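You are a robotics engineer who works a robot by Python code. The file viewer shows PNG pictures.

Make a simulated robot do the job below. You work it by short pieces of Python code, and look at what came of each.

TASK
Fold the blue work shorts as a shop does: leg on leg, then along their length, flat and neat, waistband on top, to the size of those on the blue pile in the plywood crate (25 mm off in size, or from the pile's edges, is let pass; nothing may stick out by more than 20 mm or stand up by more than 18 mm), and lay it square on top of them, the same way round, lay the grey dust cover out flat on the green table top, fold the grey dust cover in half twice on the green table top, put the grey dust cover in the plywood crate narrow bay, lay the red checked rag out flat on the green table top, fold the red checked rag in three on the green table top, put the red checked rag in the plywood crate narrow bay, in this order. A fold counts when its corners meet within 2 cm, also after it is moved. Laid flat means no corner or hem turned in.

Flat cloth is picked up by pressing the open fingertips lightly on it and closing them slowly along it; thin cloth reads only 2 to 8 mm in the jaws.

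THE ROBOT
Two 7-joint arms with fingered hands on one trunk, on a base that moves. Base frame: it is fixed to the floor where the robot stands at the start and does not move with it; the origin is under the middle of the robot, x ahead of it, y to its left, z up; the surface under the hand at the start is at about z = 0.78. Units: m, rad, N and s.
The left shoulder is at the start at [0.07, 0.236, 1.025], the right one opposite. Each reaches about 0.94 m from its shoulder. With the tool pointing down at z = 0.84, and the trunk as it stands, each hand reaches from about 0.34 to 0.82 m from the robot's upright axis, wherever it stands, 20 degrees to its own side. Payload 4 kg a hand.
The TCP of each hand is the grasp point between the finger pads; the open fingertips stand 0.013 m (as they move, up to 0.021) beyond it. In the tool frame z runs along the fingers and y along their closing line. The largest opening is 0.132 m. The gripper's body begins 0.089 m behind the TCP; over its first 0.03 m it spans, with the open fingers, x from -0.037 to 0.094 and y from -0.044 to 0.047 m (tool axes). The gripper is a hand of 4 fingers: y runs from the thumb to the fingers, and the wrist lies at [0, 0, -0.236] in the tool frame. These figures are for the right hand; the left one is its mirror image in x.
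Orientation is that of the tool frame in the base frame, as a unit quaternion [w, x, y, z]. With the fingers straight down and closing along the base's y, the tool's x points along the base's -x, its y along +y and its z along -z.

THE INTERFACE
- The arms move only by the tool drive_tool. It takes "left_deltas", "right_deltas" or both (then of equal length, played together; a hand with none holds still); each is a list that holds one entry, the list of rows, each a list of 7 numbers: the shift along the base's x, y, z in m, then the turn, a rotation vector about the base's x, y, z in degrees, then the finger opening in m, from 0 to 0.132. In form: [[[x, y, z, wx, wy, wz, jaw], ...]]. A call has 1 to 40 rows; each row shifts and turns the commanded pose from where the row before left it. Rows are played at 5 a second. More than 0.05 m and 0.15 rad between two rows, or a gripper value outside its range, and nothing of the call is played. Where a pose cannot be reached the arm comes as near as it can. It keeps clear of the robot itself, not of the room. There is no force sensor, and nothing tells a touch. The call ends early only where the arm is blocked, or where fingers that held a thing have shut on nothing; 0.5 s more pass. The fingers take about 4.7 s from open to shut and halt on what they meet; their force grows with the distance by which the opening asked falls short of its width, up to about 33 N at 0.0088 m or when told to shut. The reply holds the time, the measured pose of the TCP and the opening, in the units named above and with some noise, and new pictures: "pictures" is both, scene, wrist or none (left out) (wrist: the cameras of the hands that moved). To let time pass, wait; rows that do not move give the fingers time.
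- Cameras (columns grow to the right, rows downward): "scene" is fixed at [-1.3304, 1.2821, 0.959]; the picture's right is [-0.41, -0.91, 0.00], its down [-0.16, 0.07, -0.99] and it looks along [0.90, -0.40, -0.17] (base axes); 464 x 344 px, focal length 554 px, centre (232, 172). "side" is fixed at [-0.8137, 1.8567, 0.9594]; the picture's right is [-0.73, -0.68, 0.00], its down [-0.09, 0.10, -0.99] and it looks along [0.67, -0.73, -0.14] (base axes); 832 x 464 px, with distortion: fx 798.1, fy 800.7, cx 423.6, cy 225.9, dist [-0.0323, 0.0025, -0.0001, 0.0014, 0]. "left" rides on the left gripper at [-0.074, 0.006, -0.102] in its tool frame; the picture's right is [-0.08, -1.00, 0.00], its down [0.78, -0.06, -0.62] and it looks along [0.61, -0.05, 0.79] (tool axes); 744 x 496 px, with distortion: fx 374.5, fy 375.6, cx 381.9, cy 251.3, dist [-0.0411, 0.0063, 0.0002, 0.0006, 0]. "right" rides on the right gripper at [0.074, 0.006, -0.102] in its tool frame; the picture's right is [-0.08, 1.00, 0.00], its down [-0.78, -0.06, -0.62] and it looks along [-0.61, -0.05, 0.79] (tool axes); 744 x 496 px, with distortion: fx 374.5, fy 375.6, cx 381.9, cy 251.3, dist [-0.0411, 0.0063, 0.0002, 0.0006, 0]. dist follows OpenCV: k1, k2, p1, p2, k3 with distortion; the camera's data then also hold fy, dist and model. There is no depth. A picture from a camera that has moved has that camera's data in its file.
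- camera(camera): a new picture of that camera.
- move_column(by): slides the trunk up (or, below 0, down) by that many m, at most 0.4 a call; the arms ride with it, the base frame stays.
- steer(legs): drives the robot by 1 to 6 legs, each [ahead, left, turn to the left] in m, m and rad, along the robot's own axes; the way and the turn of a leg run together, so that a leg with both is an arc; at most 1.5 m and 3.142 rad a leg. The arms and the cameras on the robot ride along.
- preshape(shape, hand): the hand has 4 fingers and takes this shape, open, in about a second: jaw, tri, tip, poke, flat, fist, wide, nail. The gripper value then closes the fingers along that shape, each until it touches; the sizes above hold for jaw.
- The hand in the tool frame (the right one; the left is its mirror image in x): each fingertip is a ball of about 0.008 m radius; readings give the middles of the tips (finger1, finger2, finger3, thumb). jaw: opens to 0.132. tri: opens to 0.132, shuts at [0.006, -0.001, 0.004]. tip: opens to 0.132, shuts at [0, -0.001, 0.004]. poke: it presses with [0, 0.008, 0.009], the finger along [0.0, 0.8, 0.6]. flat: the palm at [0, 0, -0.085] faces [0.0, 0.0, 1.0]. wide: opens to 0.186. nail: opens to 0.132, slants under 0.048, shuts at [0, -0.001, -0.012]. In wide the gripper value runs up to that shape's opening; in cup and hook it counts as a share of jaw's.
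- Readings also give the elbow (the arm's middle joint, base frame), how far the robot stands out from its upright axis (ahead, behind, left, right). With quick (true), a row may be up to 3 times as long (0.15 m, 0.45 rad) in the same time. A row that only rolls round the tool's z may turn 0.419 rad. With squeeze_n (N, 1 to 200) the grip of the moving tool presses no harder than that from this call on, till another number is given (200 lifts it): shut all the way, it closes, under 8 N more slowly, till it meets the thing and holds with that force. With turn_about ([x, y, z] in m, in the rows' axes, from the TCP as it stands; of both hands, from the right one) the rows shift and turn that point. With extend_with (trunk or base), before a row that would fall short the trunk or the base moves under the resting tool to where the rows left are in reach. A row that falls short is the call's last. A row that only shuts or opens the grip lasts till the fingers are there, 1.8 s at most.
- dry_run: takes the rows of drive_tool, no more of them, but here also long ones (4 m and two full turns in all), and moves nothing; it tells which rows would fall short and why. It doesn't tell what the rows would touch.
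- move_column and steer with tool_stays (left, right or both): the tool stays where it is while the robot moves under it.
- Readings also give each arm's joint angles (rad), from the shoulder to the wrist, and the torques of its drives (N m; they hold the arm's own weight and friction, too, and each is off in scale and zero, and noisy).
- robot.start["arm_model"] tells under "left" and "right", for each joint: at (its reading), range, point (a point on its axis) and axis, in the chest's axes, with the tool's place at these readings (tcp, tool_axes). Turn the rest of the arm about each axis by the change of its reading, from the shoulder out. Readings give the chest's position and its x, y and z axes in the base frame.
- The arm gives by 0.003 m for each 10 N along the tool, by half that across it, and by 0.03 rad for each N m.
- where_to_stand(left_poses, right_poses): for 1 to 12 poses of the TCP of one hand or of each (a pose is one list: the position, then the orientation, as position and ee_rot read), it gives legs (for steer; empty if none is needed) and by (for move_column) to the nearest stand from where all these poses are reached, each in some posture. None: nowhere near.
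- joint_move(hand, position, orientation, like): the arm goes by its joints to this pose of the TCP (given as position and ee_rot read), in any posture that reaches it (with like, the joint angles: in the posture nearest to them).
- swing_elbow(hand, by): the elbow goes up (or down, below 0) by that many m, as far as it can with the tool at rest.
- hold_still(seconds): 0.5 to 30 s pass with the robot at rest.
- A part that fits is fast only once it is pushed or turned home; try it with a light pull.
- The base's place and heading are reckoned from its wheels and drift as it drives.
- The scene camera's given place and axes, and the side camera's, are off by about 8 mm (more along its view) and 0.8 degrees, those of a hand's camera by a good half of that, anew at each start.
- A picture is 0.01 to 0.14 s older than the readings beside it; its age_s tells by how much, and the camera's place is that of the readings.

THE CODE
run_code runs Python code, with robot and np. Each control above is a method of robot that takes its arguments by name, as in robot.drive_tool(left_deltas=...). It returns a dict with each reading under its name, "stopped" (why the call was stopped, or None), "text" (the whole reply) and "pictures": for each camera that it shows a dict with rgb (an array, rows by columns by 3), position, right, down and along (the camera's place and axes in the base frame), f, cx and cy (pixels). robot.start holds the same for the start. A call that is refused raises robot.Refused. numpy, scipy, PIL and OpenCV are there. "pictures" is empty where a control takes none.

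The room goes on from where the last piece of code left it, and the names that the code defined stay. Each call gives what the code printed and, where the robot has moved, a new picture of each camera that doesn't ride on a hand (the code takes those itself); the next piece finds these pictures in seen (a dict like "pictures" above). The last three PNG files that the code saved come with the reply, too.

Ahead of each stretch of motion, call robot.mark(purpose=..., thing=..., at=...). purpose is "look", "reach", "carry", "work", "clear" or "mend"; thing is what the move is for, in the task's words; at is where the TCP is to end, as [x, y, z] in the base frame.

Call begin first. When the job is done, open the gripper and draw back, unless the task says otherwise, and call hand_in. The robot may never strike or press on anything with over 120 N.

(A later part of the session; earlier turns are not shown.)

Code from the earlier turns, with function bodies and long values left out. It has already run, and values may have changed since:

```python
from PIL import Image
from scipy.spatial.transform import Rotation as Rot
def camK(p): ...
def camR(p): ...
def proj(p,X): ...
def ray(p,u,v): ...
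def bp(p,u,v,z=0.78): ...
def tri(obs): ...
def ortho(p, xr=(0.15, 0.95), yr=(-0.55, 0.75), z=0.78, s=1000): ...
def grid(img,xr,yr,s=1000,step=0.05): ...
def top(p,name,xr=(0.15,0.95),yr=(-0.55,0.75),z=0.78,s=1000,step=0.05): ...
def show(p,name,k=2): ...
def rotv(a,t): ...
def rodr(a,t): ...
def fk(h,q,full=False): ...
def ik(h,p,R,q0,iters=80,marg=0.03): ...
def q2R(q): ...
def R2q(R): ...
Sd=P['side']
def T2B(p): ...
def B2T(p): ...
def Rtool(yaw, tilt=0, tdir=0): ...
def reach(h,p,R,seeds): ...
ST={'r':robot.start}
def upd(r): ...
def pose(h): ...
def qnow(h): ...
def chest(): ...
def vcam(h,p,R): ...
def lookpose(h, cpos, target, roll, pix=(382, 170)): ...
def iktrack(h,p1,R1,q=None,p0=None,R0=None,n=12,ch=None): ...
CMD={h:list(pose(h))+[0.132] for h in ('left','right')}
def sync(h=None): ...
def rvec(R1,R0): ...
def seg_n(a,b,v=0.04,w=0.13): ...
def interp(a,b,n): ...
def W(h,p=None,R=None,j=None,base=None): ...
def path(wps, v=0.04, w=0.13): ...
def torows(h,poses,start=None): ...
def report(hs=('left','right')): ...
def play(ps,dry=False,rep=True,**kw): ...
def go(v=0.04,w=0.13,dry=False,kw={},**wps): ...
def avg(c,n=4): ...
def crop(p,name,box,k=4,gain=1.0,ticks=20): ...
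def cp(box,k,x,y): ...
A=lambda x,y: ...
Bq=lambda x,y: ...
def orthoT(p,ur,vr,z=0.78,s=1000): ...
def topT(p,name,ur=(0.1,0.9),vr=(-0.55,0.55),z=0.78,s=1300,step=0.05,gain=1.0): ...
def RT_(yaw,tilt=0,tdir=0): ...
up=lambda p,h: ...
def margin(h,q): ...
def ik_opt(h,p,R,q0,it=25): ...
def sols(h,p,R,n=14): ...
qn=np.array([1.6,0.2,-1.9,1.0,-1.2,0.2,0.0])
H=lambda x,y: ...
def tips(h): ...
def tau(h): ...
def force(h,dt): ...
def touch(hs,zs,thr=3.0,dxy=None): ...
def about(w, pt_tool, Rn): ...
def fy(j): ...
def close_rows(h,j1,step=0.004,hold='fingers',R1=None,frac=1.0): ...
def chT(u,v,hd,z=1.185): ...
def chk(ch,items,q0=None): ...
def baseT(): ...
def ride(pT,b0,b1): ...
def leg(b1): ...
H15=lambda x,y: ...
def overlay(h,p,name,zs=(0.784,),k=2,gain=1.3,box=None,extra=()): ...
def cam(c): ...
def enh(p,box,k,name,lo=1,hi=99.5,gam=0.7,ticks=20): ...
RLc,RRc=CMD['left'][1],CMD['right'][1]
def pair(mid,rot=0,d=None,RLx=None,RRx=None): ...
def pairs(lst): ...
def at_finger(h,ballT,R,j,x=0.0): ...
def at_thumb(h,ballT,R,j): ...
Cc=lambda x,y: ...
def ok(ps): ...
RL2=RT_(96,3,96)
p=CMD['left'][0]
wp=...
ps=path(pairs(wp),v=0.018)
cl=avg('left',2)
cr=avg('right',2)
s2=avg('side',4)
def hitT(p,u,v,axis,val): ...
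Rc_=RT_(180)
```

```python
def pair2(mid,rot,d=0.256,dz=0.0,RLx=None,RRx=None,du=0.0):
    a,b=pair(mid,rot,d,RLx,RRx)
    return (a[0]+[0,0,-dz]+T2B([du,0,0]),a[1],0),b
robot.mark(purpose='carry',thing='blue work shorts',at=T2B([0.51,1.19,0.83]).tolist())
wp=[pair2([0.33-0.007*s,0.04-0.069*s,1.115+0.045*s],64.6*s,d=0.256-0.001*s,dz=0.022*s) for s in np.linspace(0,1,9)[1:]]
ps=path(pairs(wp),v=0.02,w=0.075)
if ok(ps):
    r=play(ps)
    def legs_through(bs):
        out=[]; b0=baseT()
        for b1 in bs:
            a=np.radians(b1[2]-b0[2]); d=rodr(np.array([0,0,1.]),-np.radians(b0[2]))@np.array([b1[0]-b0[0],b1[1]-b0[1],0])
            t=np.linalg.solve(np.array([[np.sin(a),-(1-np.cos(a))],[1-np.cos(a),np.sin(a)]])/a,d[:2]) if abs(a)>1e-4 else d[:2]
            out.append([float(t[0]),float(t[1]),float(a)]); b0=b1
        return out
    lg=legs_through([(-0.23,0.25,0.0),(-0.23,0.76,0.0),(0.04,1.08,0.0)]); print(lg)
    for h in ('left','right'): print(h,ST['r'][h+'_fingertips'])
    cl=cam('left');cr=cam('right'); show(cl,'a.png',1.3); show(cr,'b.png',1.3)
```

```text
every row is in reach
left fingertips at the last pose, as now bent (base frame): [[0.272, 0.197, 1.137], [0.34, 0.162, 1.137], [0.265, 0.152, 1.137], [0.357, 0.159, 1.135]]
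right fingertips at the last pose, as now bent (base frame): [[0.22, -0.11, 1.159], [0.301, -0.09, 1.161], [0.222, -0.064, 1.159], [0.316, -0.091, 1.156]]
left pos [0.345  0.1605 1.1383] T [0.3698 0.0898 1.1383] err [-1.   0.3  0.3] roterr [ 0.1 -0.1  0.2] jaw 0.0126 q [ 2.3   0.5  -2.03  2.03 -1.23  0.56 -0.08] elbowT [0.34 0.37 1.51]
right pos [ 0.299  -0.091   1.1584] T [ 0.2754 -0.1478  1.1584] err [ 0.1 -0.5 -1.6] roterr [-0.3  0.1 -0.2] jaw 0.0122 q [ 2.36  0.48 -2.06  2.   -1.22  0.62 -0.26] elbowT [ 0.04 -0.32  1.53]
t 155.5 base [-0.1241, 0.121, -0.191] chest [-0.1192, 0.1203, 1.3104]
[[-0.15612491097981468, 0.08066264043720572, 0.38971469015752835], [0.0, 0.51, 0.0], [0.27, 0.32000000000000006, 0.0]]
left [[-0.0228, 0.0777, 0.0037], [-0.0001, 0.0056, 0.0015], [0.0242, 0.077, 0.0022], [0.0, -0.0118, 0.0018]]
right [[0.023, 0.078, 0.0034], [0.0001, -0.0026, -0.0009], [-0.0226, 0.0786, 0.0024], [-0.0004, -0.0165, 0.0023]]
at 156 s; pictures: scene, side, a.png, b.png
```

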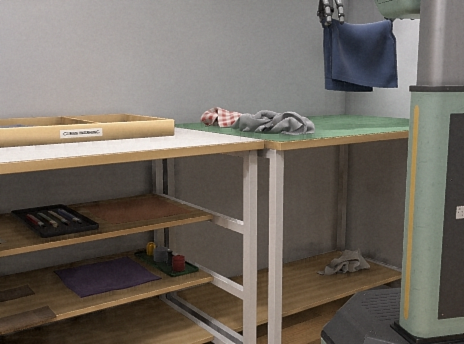

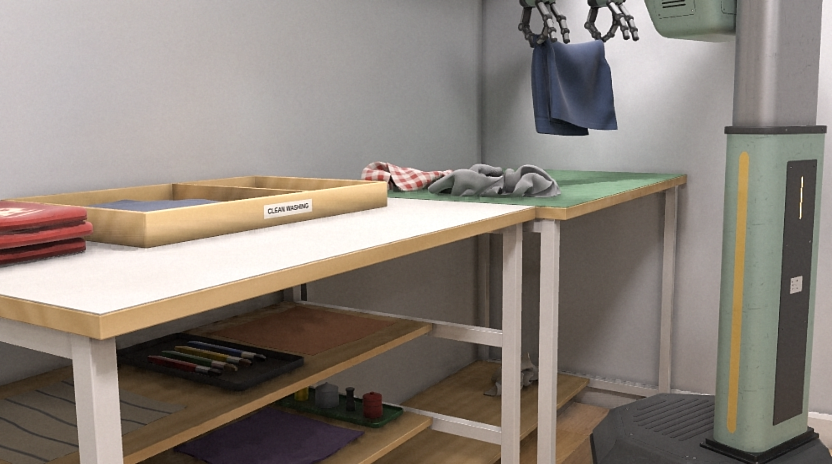

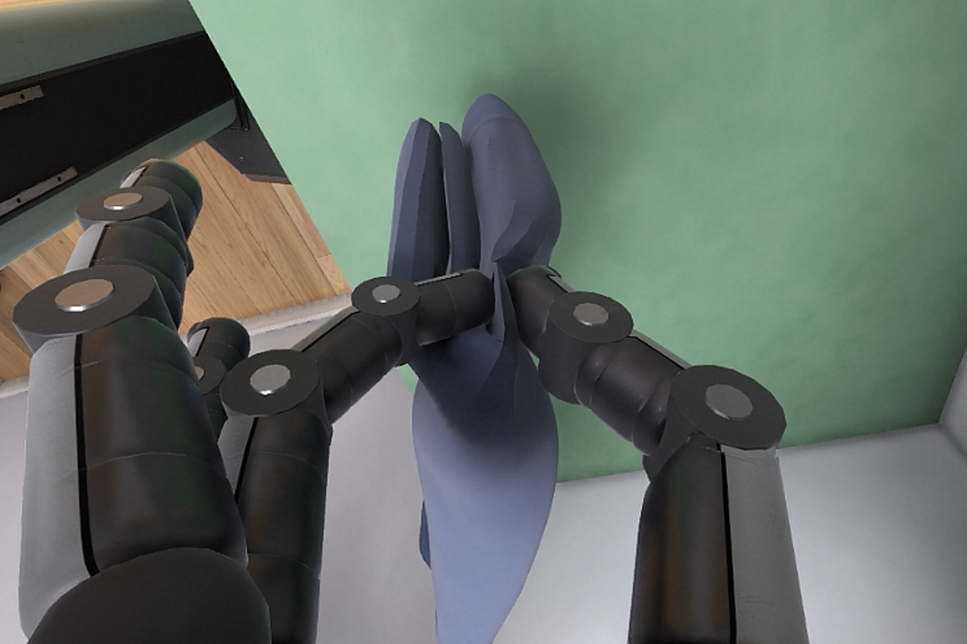

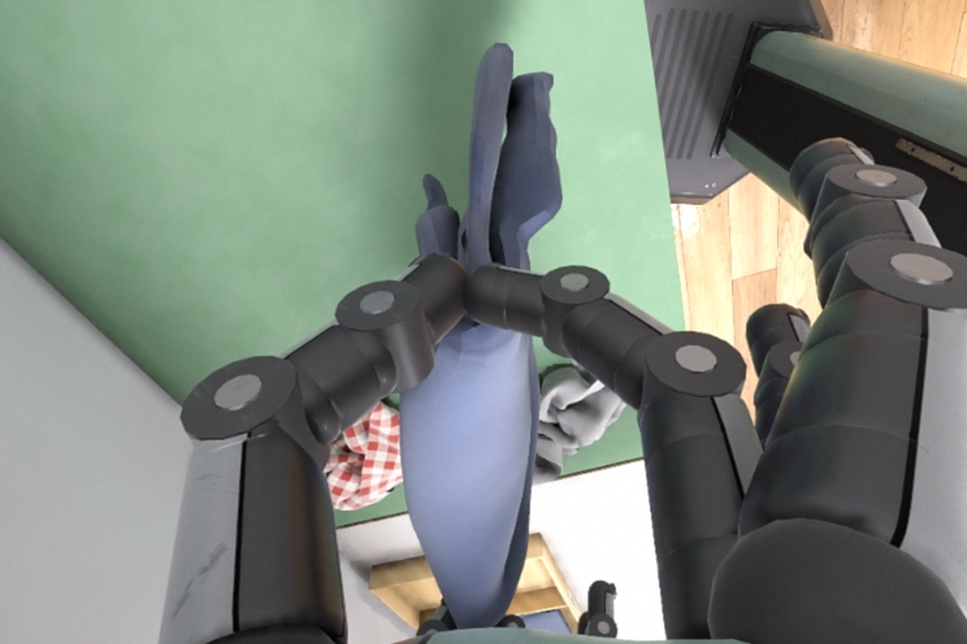

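```python
r=upd(robot.steer(legs=lg)); sync(); report(); print(baseT())
for h in ('left','right'): print(h,ST['r'][h+'_fingertips'])
cl=avg('left',3);cr=avg('right',3); show(cl,'a.png',1.5); show(cr,'b.png',1.5)
a=orthoT(cl,(0.4,0.9),(0.6,1.35),0.828,1200); b=orthoT(cr,(0.4,0.9),(0.6,1.35),0.828,1200)
def stack2(a,b,ur,vr,s,name,step=0.05):
    im=Image.new('RGB',(a.shape[1],a.shape[0]*2)); im.paste(grid(a,ur,vr,s,step),(0,0)); im.paste(grid(b,ur,vr,s,step),(0,a.shape[0])); im.save(name)
stack2(a,b,(0.4,0.9),(0.6,1.35),1200,'c.png')
```

```text
left pos [0.2607 1.2673 1.1372] T [0.504  1.1916 1.1372] err [0. 0. 0.] roterr [0. 0. 0.] jaw 0.0124 q [ 2.29  0.5  -2.02  2.03 -1.23  0.56 -0.08] elbowT [0.38 1.44 1.51]
right pos [0.3076 1.0155 1.1587] T [0.5006 0.9355 1.1587] err [0. 0. 0.] roterr [0. 0. 0.] jaw 0.0122 q [ 2.36  0.48 -2.06  2.   -1.22  0.62 -0.27] elbowT [0.35 0.7  1.53]
t 163.5 base [-0.1609, 1.0598, 0.173] chest [-0.1581, 1.0644, 1.3104]
(np.float64(0.05352989841551635), np.float64(1.074745327961757), np.float64(-1.4476923193167206))
left [[-0.0228, 0.0777, 0.0037], [-0.0001, 0.0056, 0.0015], [0.0242, 0.077, 0.0022], [0.0, -0.0118, 0.0018]]
right [[0.023, 0.078, 0.0034], [0.0001, -0.0026, -0.0009], [-0.0226, 0.0786, 0.0024], [-0.0004, -0.0165, 0.0023]]
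at 164 s; pictures: scene, side, a.png, b.png, c.png
```

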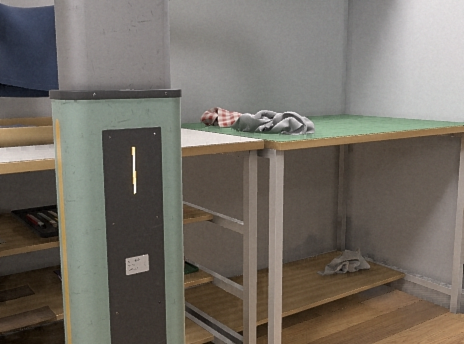

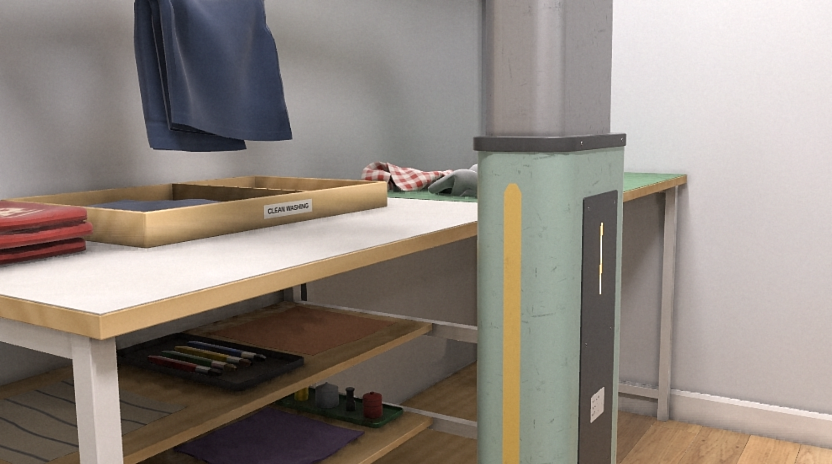

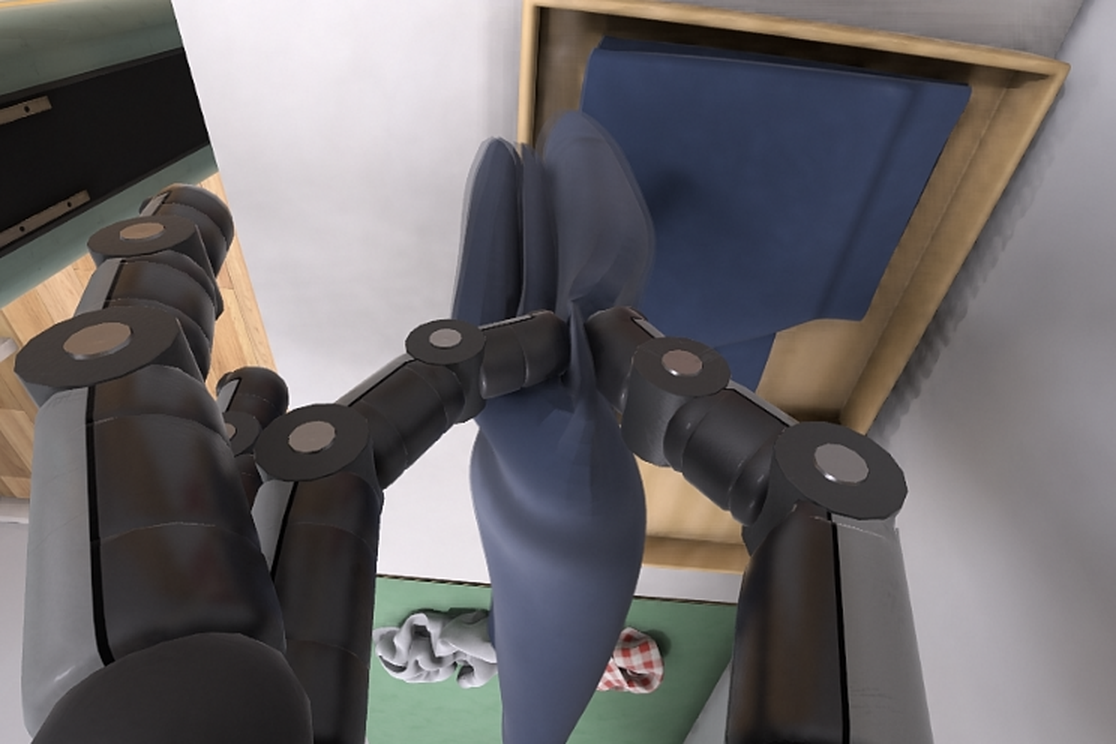

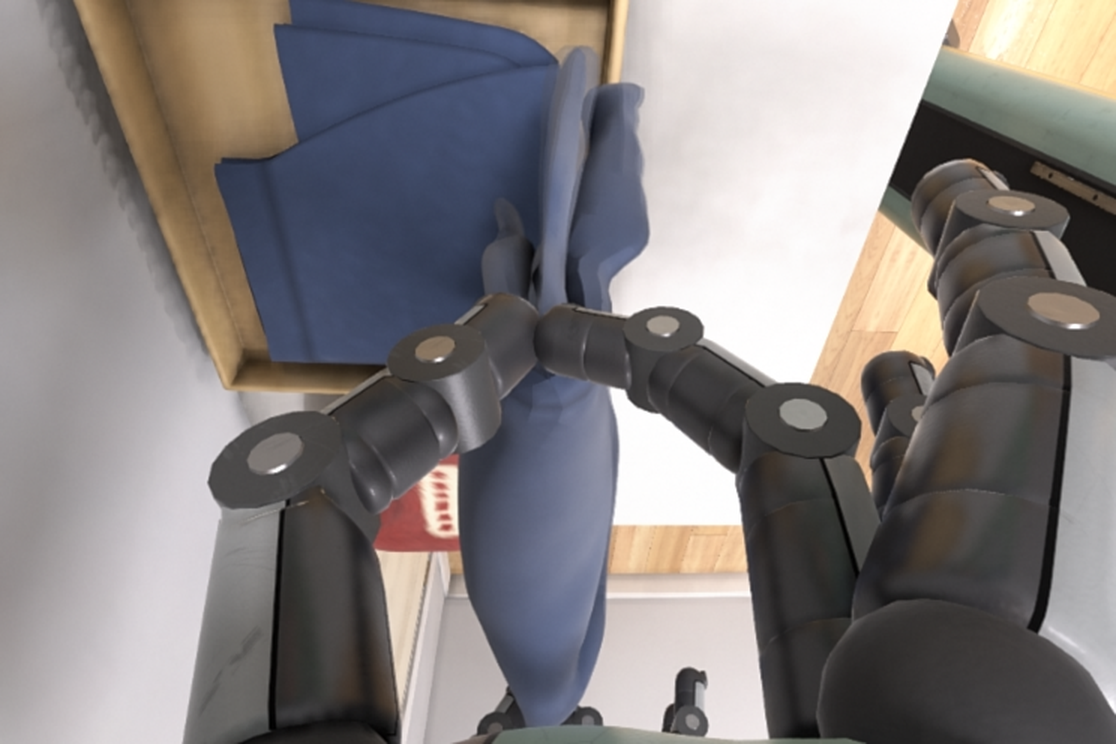

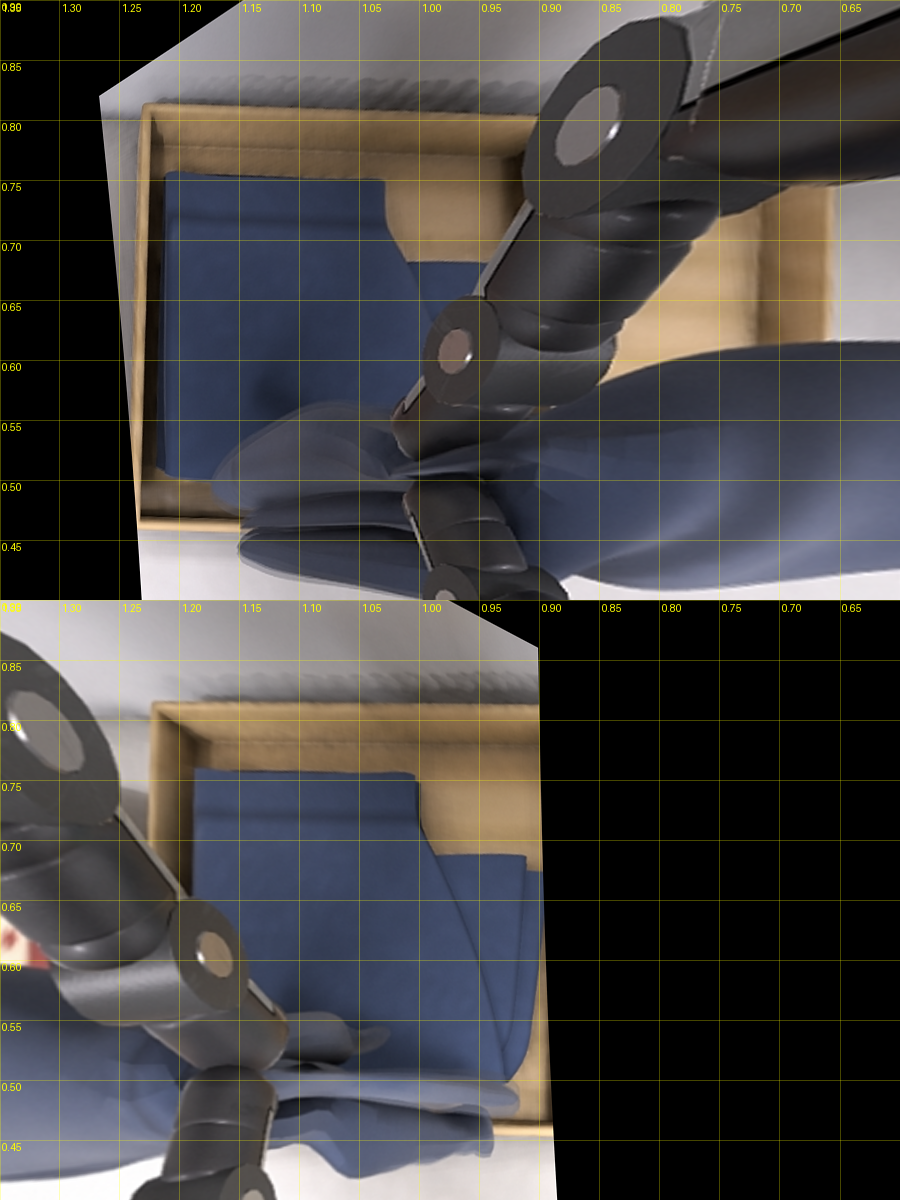

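```python
for n,a,b in [('waist L',(971,86),(271,361)),('waist R',(865,320),(216,165)),('crate FL',(1069,65),(226,390))]:
    X,e=tri([(cl,*H15(*a)),(cr,*H15(*b))]); print(n,B2T(X),e)
for n,p,a in [('fold L',cl,(592,52)),('straight L',cl,(700,58)),('fold R',cr,(558,63)),('hem R',cr,(275,25)),('waist R',cr,(216,165)),('waist L',cl,(971,86))]:
    print(n,B2T(bp(p,*H15(*a),0.807)))
cl=cam('left');cr=cam('right'); s2=avg('side',3)
enh(s2,(100,0,330,230),5,'a.png',hi=97)
# hanging corners: side camera on the hanging plane
```

```text
waist L [0.7747 1.2085 0.7993] [array([1.8, 0.2]), array([ 1.2, -0.4])]
waist R [0.7692 1.0145 0.8003] [array([-0.4, -0.1]), array([-0.4,  0.1])]
crate FL [0.8183 1.2299 0.8208] [array([0.5, 0. ]), array([ 0.3, -0.1])]
fold L [0.5043 1.2072 0.807 ]
straight L [0.5777 1.2094 0.807 ]
fold R [0.497  0.9314 0.807 ]
hem R [0.6942 0.9145 0.807 ]
waist R [0.7648 1.0123 0.807 ]
waist L [0.7679 1.2095 0.807 ]
at 166 s; pictures: a.png
```

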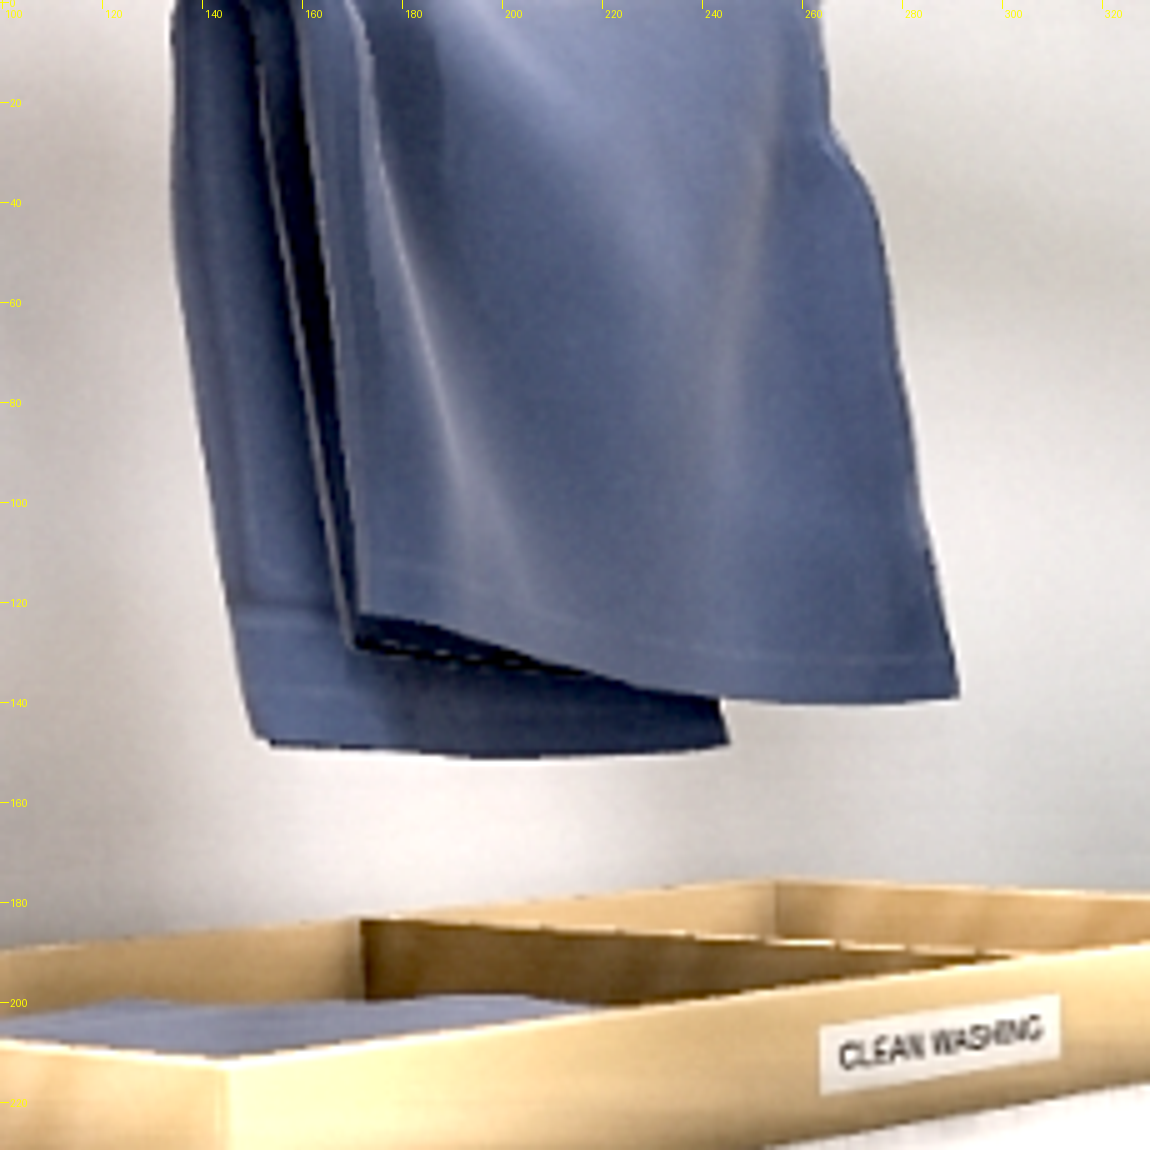

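```python
def fixcam(p,pts):
    # rotation-only correction from (X_base,(u,v)) pairs
    a=np.array([ray(p,*uv) for X,uv in pts]); b=np.array([(X-p['position'])/np.linalg.norm(X-p['position']) for X,uv in pts])
    Rr,rs=Rot.align_vectors(b,a); q=dict(p)
    for k in ('right','down','along'): q[k]=Rr.apply(p[k])
    print('rot deg',np.degrees(Rr.as_rotvec()),[np.round(proj(q,X)-uv,1) for X,uv in pts]); return q
zc=0.823
NL=bp(cl,*H15(524,-8),zc)
print(B2T(NL))
pts=[(T2B([0.463,1.237,zc]),Bq(582,253)),(T2B([0.808,0.884,zc]),Bq(690,136)),(T2B([0.769,1.0145,0.802]),Bq(500,199)),(T2B([0.452,0.645,zc]),Bq(1548,127))]
s2c=fixcam(s2,pts)
show(cl,'a.png',1.5); show(cr,'b.png',1.5)
for n,p,a,b in [('waist L',cl,(580,113),(152,147)),('waist R',cr,(500,200),(245.6,148)),('hem in',cl,(497,138),(171,122)),('hem out',cr,(642,86),(291.6,139))]:
    X,e=tri([(p,*H15(*a)),(s2c,*b)]); print(n,B2T(X),e)
```

```text
[0.4591 1.2396 0.823 ]
rot deg [ 0.0722  0.1433 -0.5893] [array([-1.2, -0.4]), array([-2.2, -1. ]), array([5.1, 1. ]), array([-1.3,  0.3])]
waist L [0.4992 1.1893 0.9105] [array([-1.6,  1.8]), array([-1.3,  0.2])]
waist R [0.5233 0.9871 0.9054] [array([ 10.8, -10.9]), array([-8.5, -2.5])]
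hem in [0.4603 1.184  0.9469] [array([ 0., -0.]), array([ 0.1, -0. ])]
hem out [0.4529 0.9264 0.9157] [array([-2. ,  1.6]), array([ 1.2, -0. ])]
at 166 s; pictures: a.png, b.png
```

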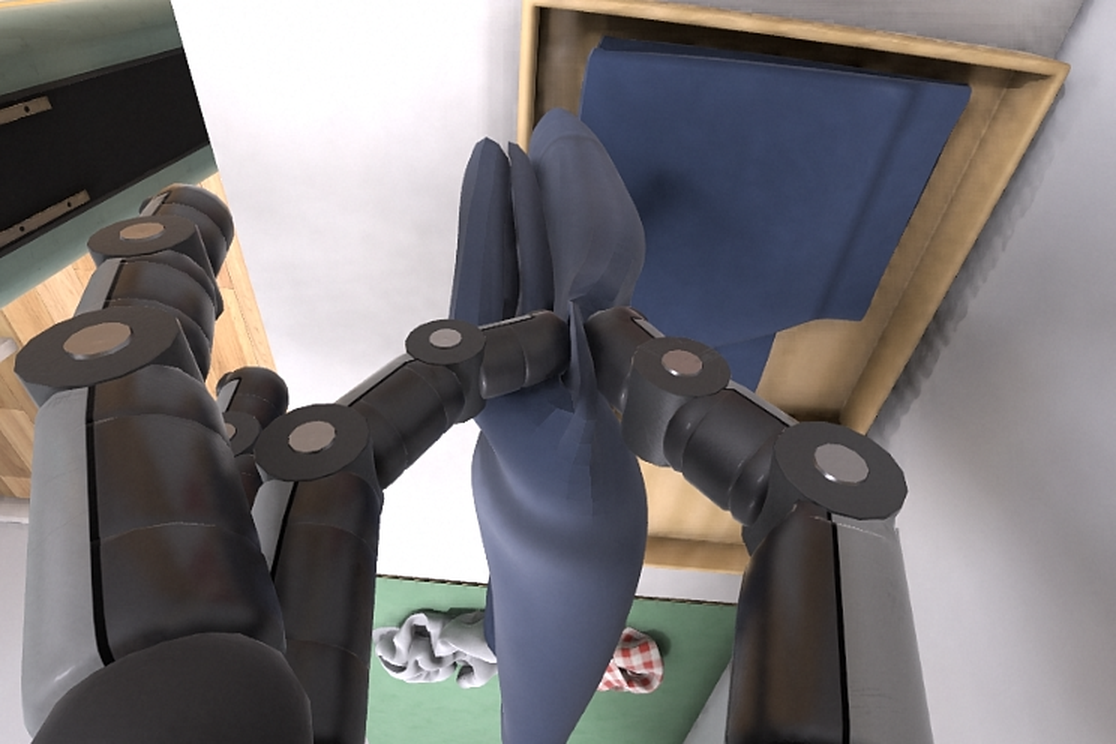

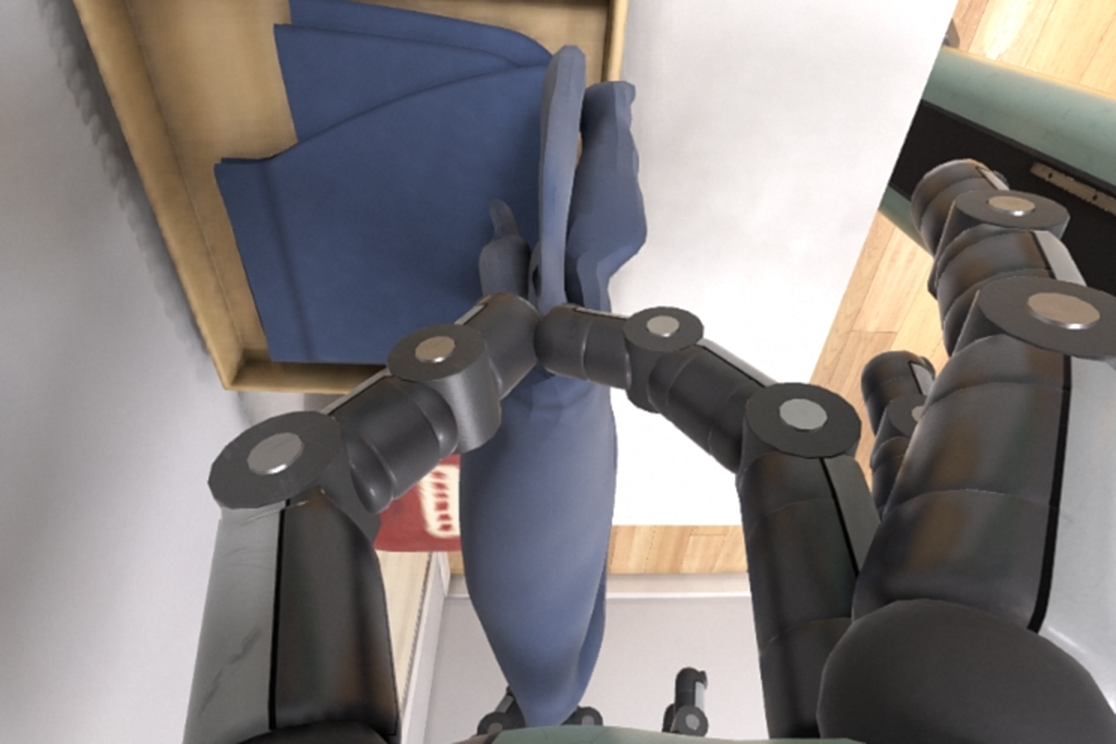

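```python
RLk,RRk=CMD['left'][1],CMD['right'][1]
def tl(R,deg): return rodr(T2B([0,1,0]),np.radians(-deg))@R   # fingers point away from the robot
print(tl(RLk,12)[:,2])
zp=0.803; LL,LR=0.227,0.254
vL,vR=1.203,0.948
def lay(xn,hn,t,D=0.012):
    return ((T2B([0.778-D-xn*LL,vL,zp+hn*LL]),tl(RLk,t),0),(T2B([0.776-D-xn*LR,vR,zp+hn*LR]),tl(RRk,t),0))
wp=[((T2B([0.60,1.196,1.12]),tl(RLk,5),0),(T2B([0.60,0.941,1.144]),tl(RRk,5),0)),
    ((T2B([0.735,vL,1.075]),tl(RLk,12),0),(T2B([0.733,vR,1.10]),tl(RRk,12),0)),lay(0,1.1,14,0)]
ps=path(pairs(wp),v=[0.02,0.018,0.009])
if ok(ps):
    r=play(ps)
    cl=cam('left');cr=cam('right'); show(cl,'a.png',1.5); show(cr,'b.png',1.5); enh(cam('side'),(0,0,260,240),4,'c.png',hi=97)
```

```text
[ 0.1679  0.0374 -0.9851]
every row is in reach
left fingertips at the last pose, as now bent (base frame): [[0.449, 1.34, 1.033], [0.523, 1.331, 1.051], [0.459, 1.295, 1.034], [0.54, 1.334, 1.053]]
right fingertips at the last pose, as now bent (base frame): [[0.51, 1.035, 1.064], [0.576, 1.082, 1.083], [0.496, 1.079, 1.063], [0.591, 1.087, 1.084]]
left pos [0.5274 1.3316 1.0527] T [0.7781 1.2024 1.0527] err [ 0.2 -0.5 -0. ] roterr [-0.  -0.1 -0.1] jaw 0.0126 q [ 1.92  0.19 -2.2   1.06 -1.1   0.39 -0.63] elbowT [0.46 1.34 1.41]
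right pos [0.5744 1.0816 1.0822] T [0.7752 0.9481 1.0822] err [-0.8 -0.1 -0.2] roterr [ 0.1  0.1 -0.1] jaw 0.0122 q [ 1.96  0.08 -2.24  0.98 -1.1   0.5  -0.77] elbowT [0.44 0.82 1.43]
t 170.2 base [-0.1609, 1.0597, 0.172] chest [-0.1566, 1.0645, 1.3102]
at 171 s; pictures: scene, side, a.png, b.png, c.png
```

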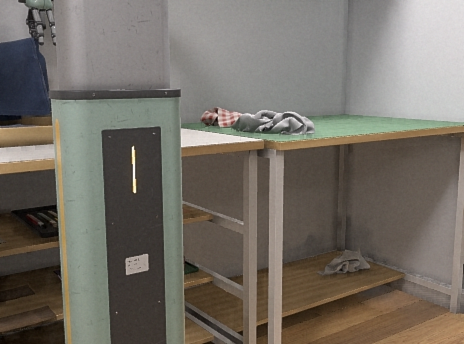

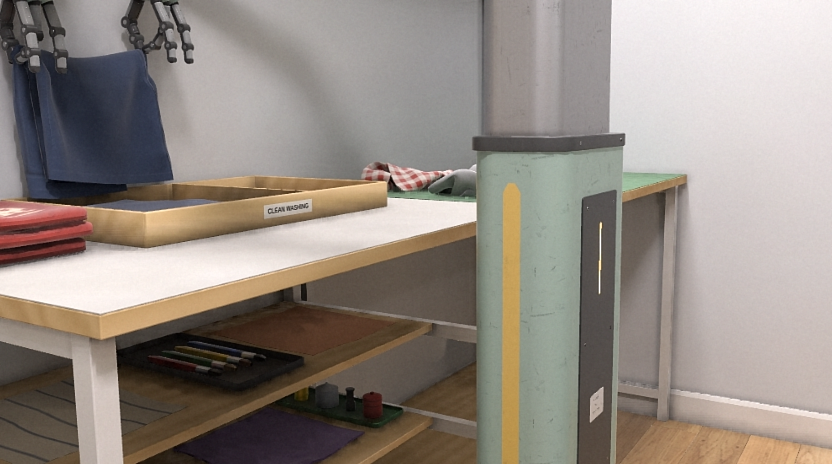

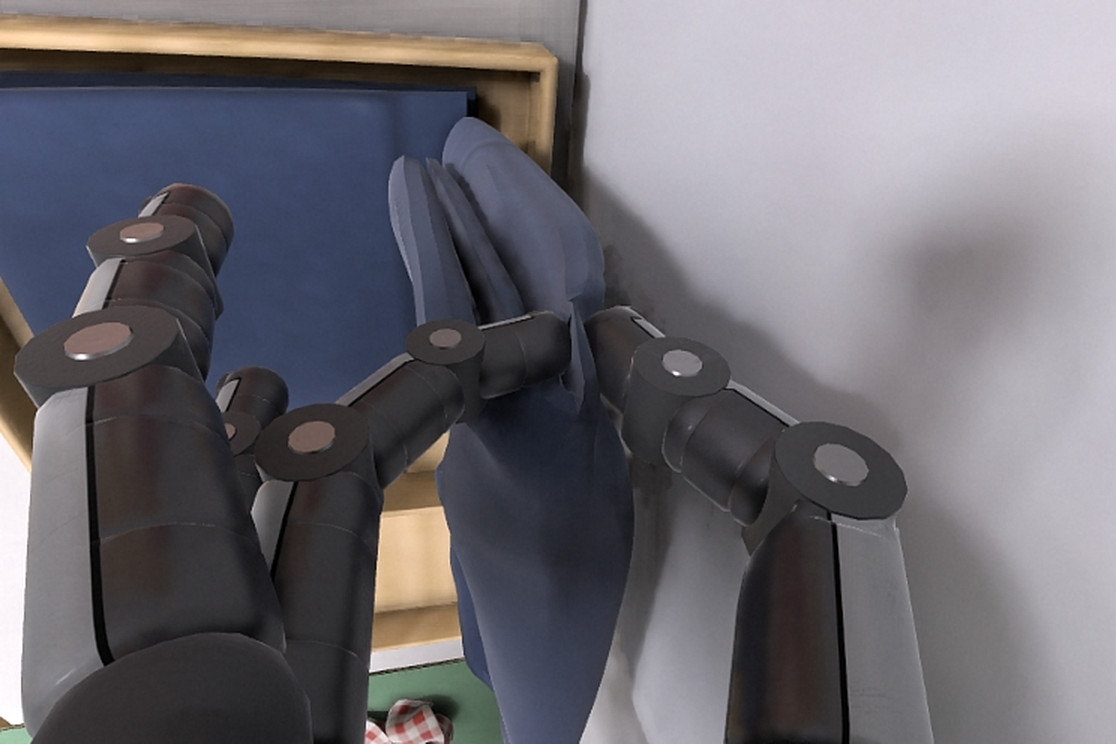

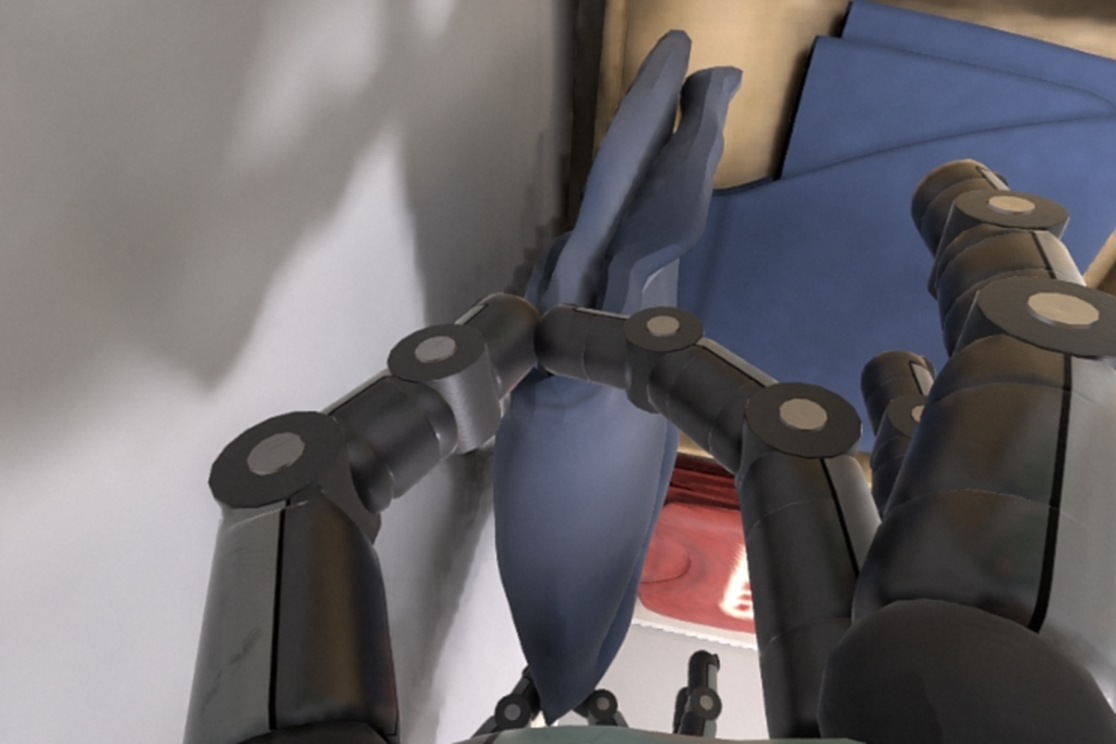

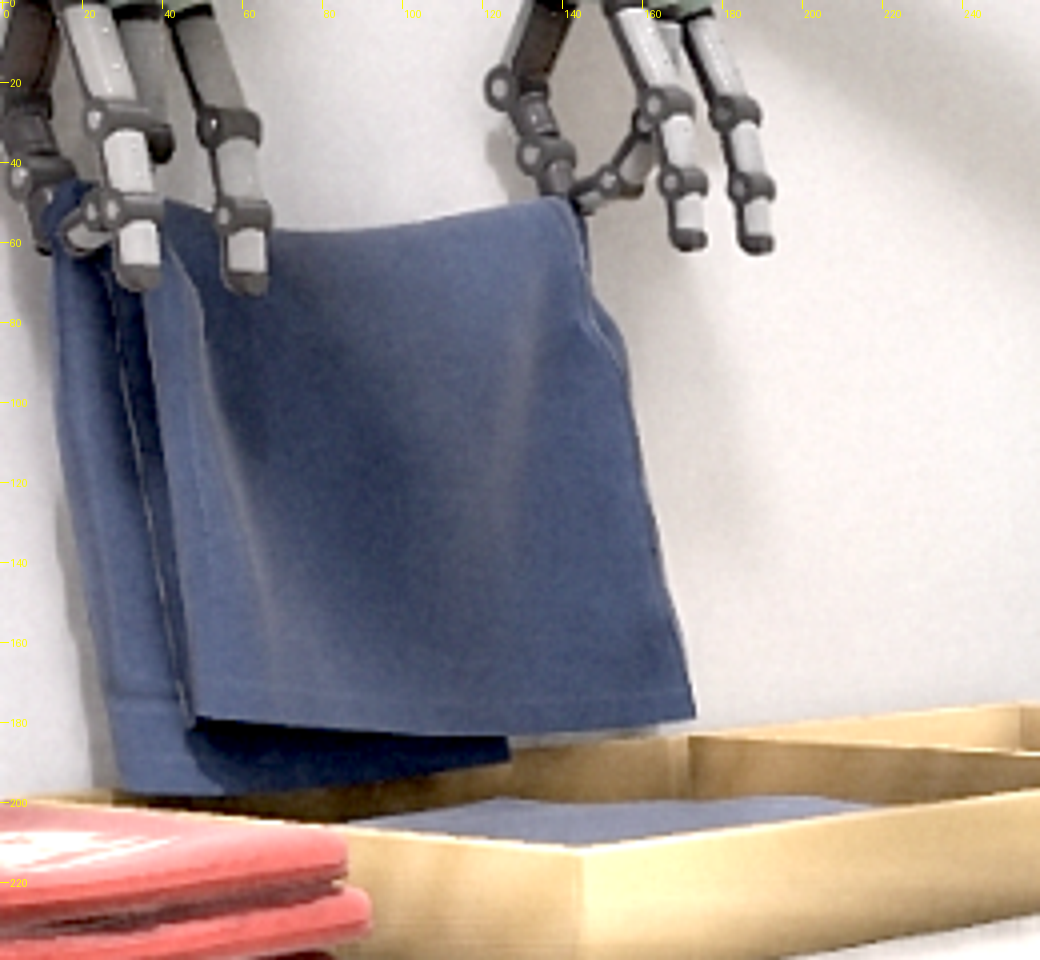

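```python
import inspect
report()
```

```text
left pos [0.5274 1.3316 1.0527] T [0.7781 1.2024 1.0527] err [ 0.2 -0.5 -0. ] roterr [-0.  -0.1 -0.1] jaw 0.0126 q [ 1.92  0.19 -2.2   1.06 -1.1   0.39 -0.63] elbowT [0.46 1.34 1.41]
right pos [0.5744 1.0816 1.0822] T [0.7752 0.9481 1.0822] err [-0.8 -0.1 -0.2] roterr [ 0.1  0.1 -0.1] jaw 0.0122 q [ 1.96  0.08 -2.24  0.98 -1.1   0.5  -0.77] elbowT [0.44 0.82 1.43]
t 170.2 base [-0.1609, 1.0597, 0.172] chest [-0.1566, 1.0645, 1.3102]
at 171 s; pictures: none, as the robot has not moved
```

```python
print(LL,LR,vL,vR,zp)
pl=avg('left',3); pr=avg('right',3); ps_=avg('side',3)
show(pl,'a.png',1.5); show(pr,'b.png',1.5); show(ps_,'c.png',1.5)
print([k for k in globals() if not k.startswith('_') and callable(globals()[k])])
```

```text
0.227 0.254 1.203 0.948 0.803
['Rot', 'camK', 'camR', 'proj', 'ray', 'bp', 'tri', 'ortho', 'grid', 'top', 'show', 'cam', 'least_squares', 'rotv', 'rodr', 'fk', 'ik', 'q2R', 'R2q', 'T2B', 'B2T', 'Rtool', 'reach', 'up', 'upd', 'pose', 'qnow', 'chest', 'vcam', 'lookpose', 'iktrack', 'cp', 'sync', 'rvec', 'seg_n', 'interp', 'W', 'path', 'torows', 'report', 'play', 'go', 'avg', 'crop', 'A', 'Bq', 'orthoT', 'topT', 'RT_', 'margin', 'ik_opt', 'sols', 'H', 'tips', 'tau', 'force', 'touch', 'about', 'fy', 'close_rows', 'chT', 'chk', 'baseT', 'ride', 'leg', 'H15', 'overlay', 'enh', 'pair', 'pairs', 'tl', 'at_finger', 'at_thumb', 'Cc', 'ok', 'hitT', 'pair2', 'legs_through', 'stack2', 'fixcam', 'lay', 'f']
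at 174 s; pictures: a.png, b.png, c.png
```

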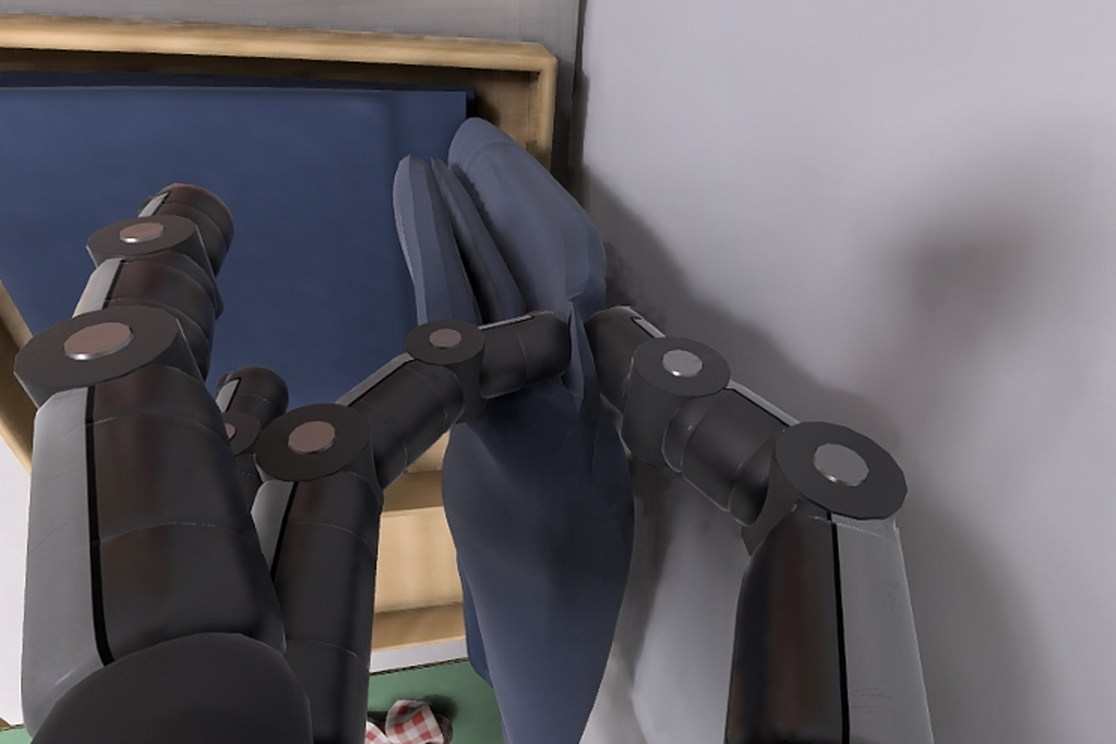

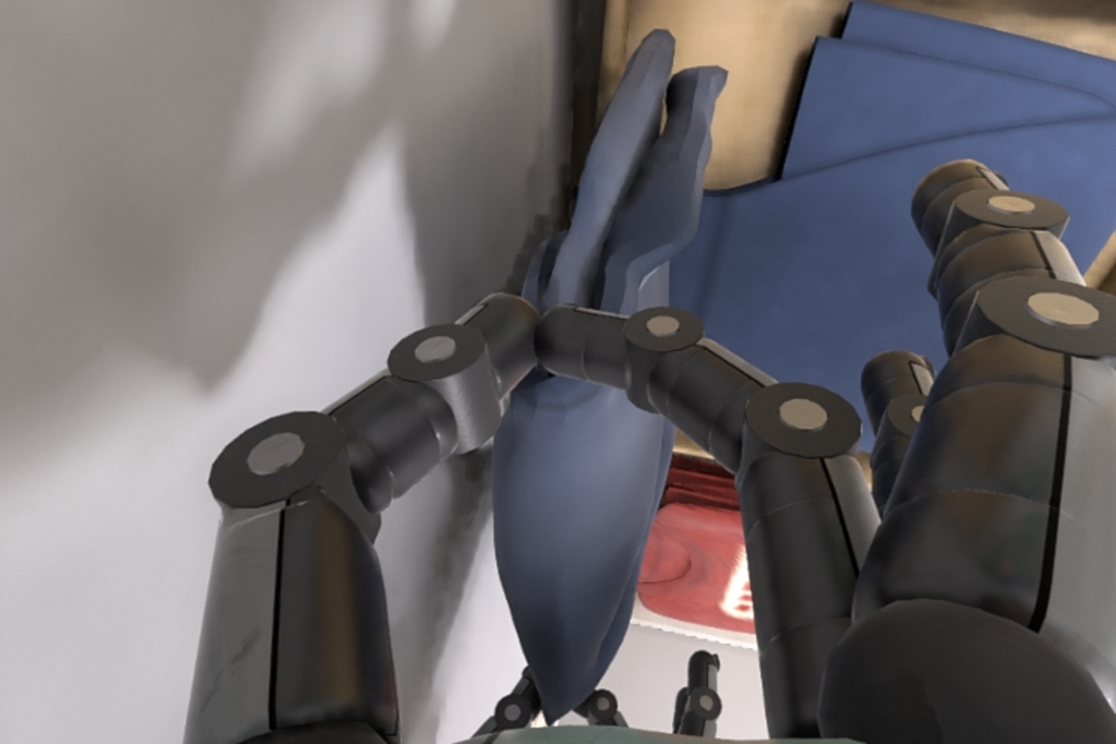

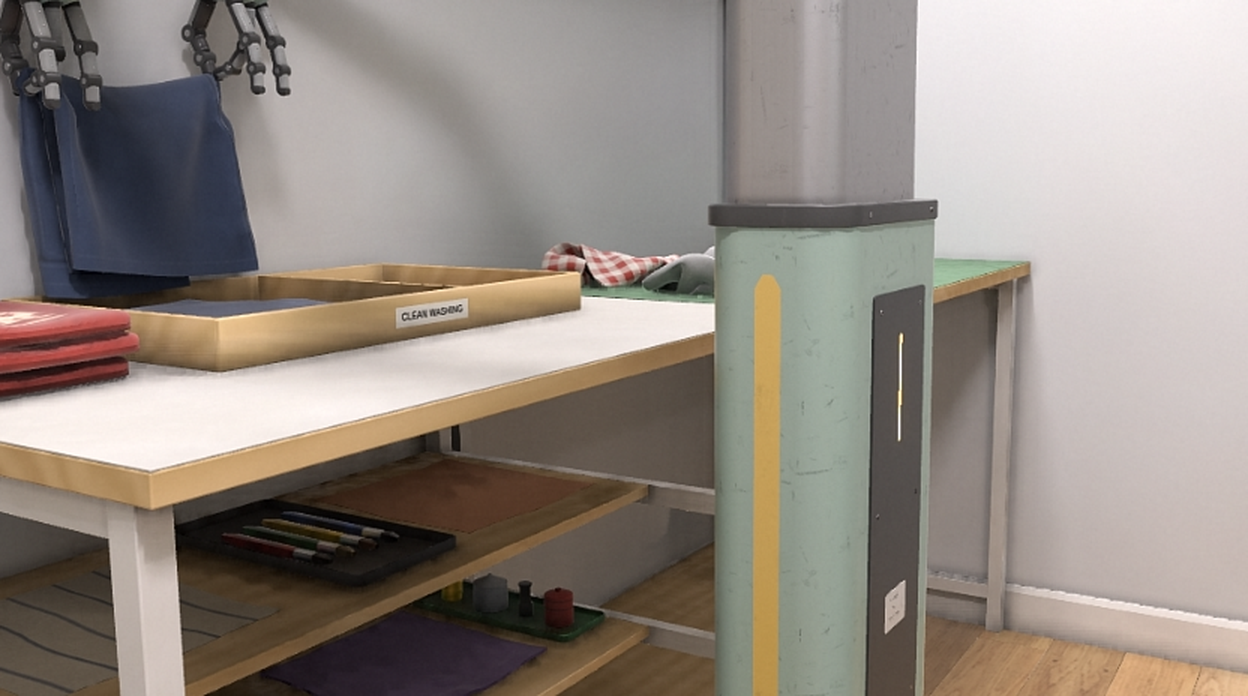

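```python
robot.mark(purpose="carry",thing="blue work shorts",at=list(T2B([0.53,1.2,0.832])))
ps=path(pairs([lay(0.0,1.0,14,0.0),lay(0.19,0.89,11,0.006),lay(0.41,0.73,8),lay(0.70,0.47,4)]),v=0.016)
print(len(ps['left']))
if ok(ps):
    play(ps)
    pl=avg('left',3); pr=avg('right',3); ps_=avg('side',3)
    show(pl,'a.png',1.5); show(pr,'b.png',1.5); crop(ps_,'c.png',(0,20,400,260),3,1.2)
```

```text
18
every row is in reach
left fingertips at the last pose, as now bent (base frame): [[0.28, 1.307, 0.903], [0.356, 1.298, 0.909], [0.289, 1.262, 0.904], [0.372, 1.301, 0.908]]
right fingertips at the last pose, as now bent (base frame): [[0.323, 0.997, 0.917], [0.391, 1.045, 0.923], [0.308, 1.041, 0.917], [0.405, 1.049, 0.921]]
left pos [0.3608 1.2988 0.91  ] T [0.6083 1.2029 0.91  ] err [1.2 0.2 0.3] roterr [-0.  0. -0.] jaw 0.0126 q [ 1.76  0.41 -2.15  1.62 -1.05  0.12 -0.35] elbowT [0.45 1.41 1.36]
right pos [0.3893 1.0442 0.9224] T [0.5864 0.9477 0.9224] err [ 0.2 -0.3  0. ] roterr [-0.1  0.1 -0.1] jaw 0.0122 q [ 1.8   0.34 -2.16  1.67 -1.05  0.13 -0.42] elbowT [0.44 0.74 1.37]
t 178.3 base [-0.1609, 1.0597, 0.172] chest [-0.1574, 1.0641, 1.3102]
at 179 s; pictures: scene, side, a.png, b.png, c.png
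```

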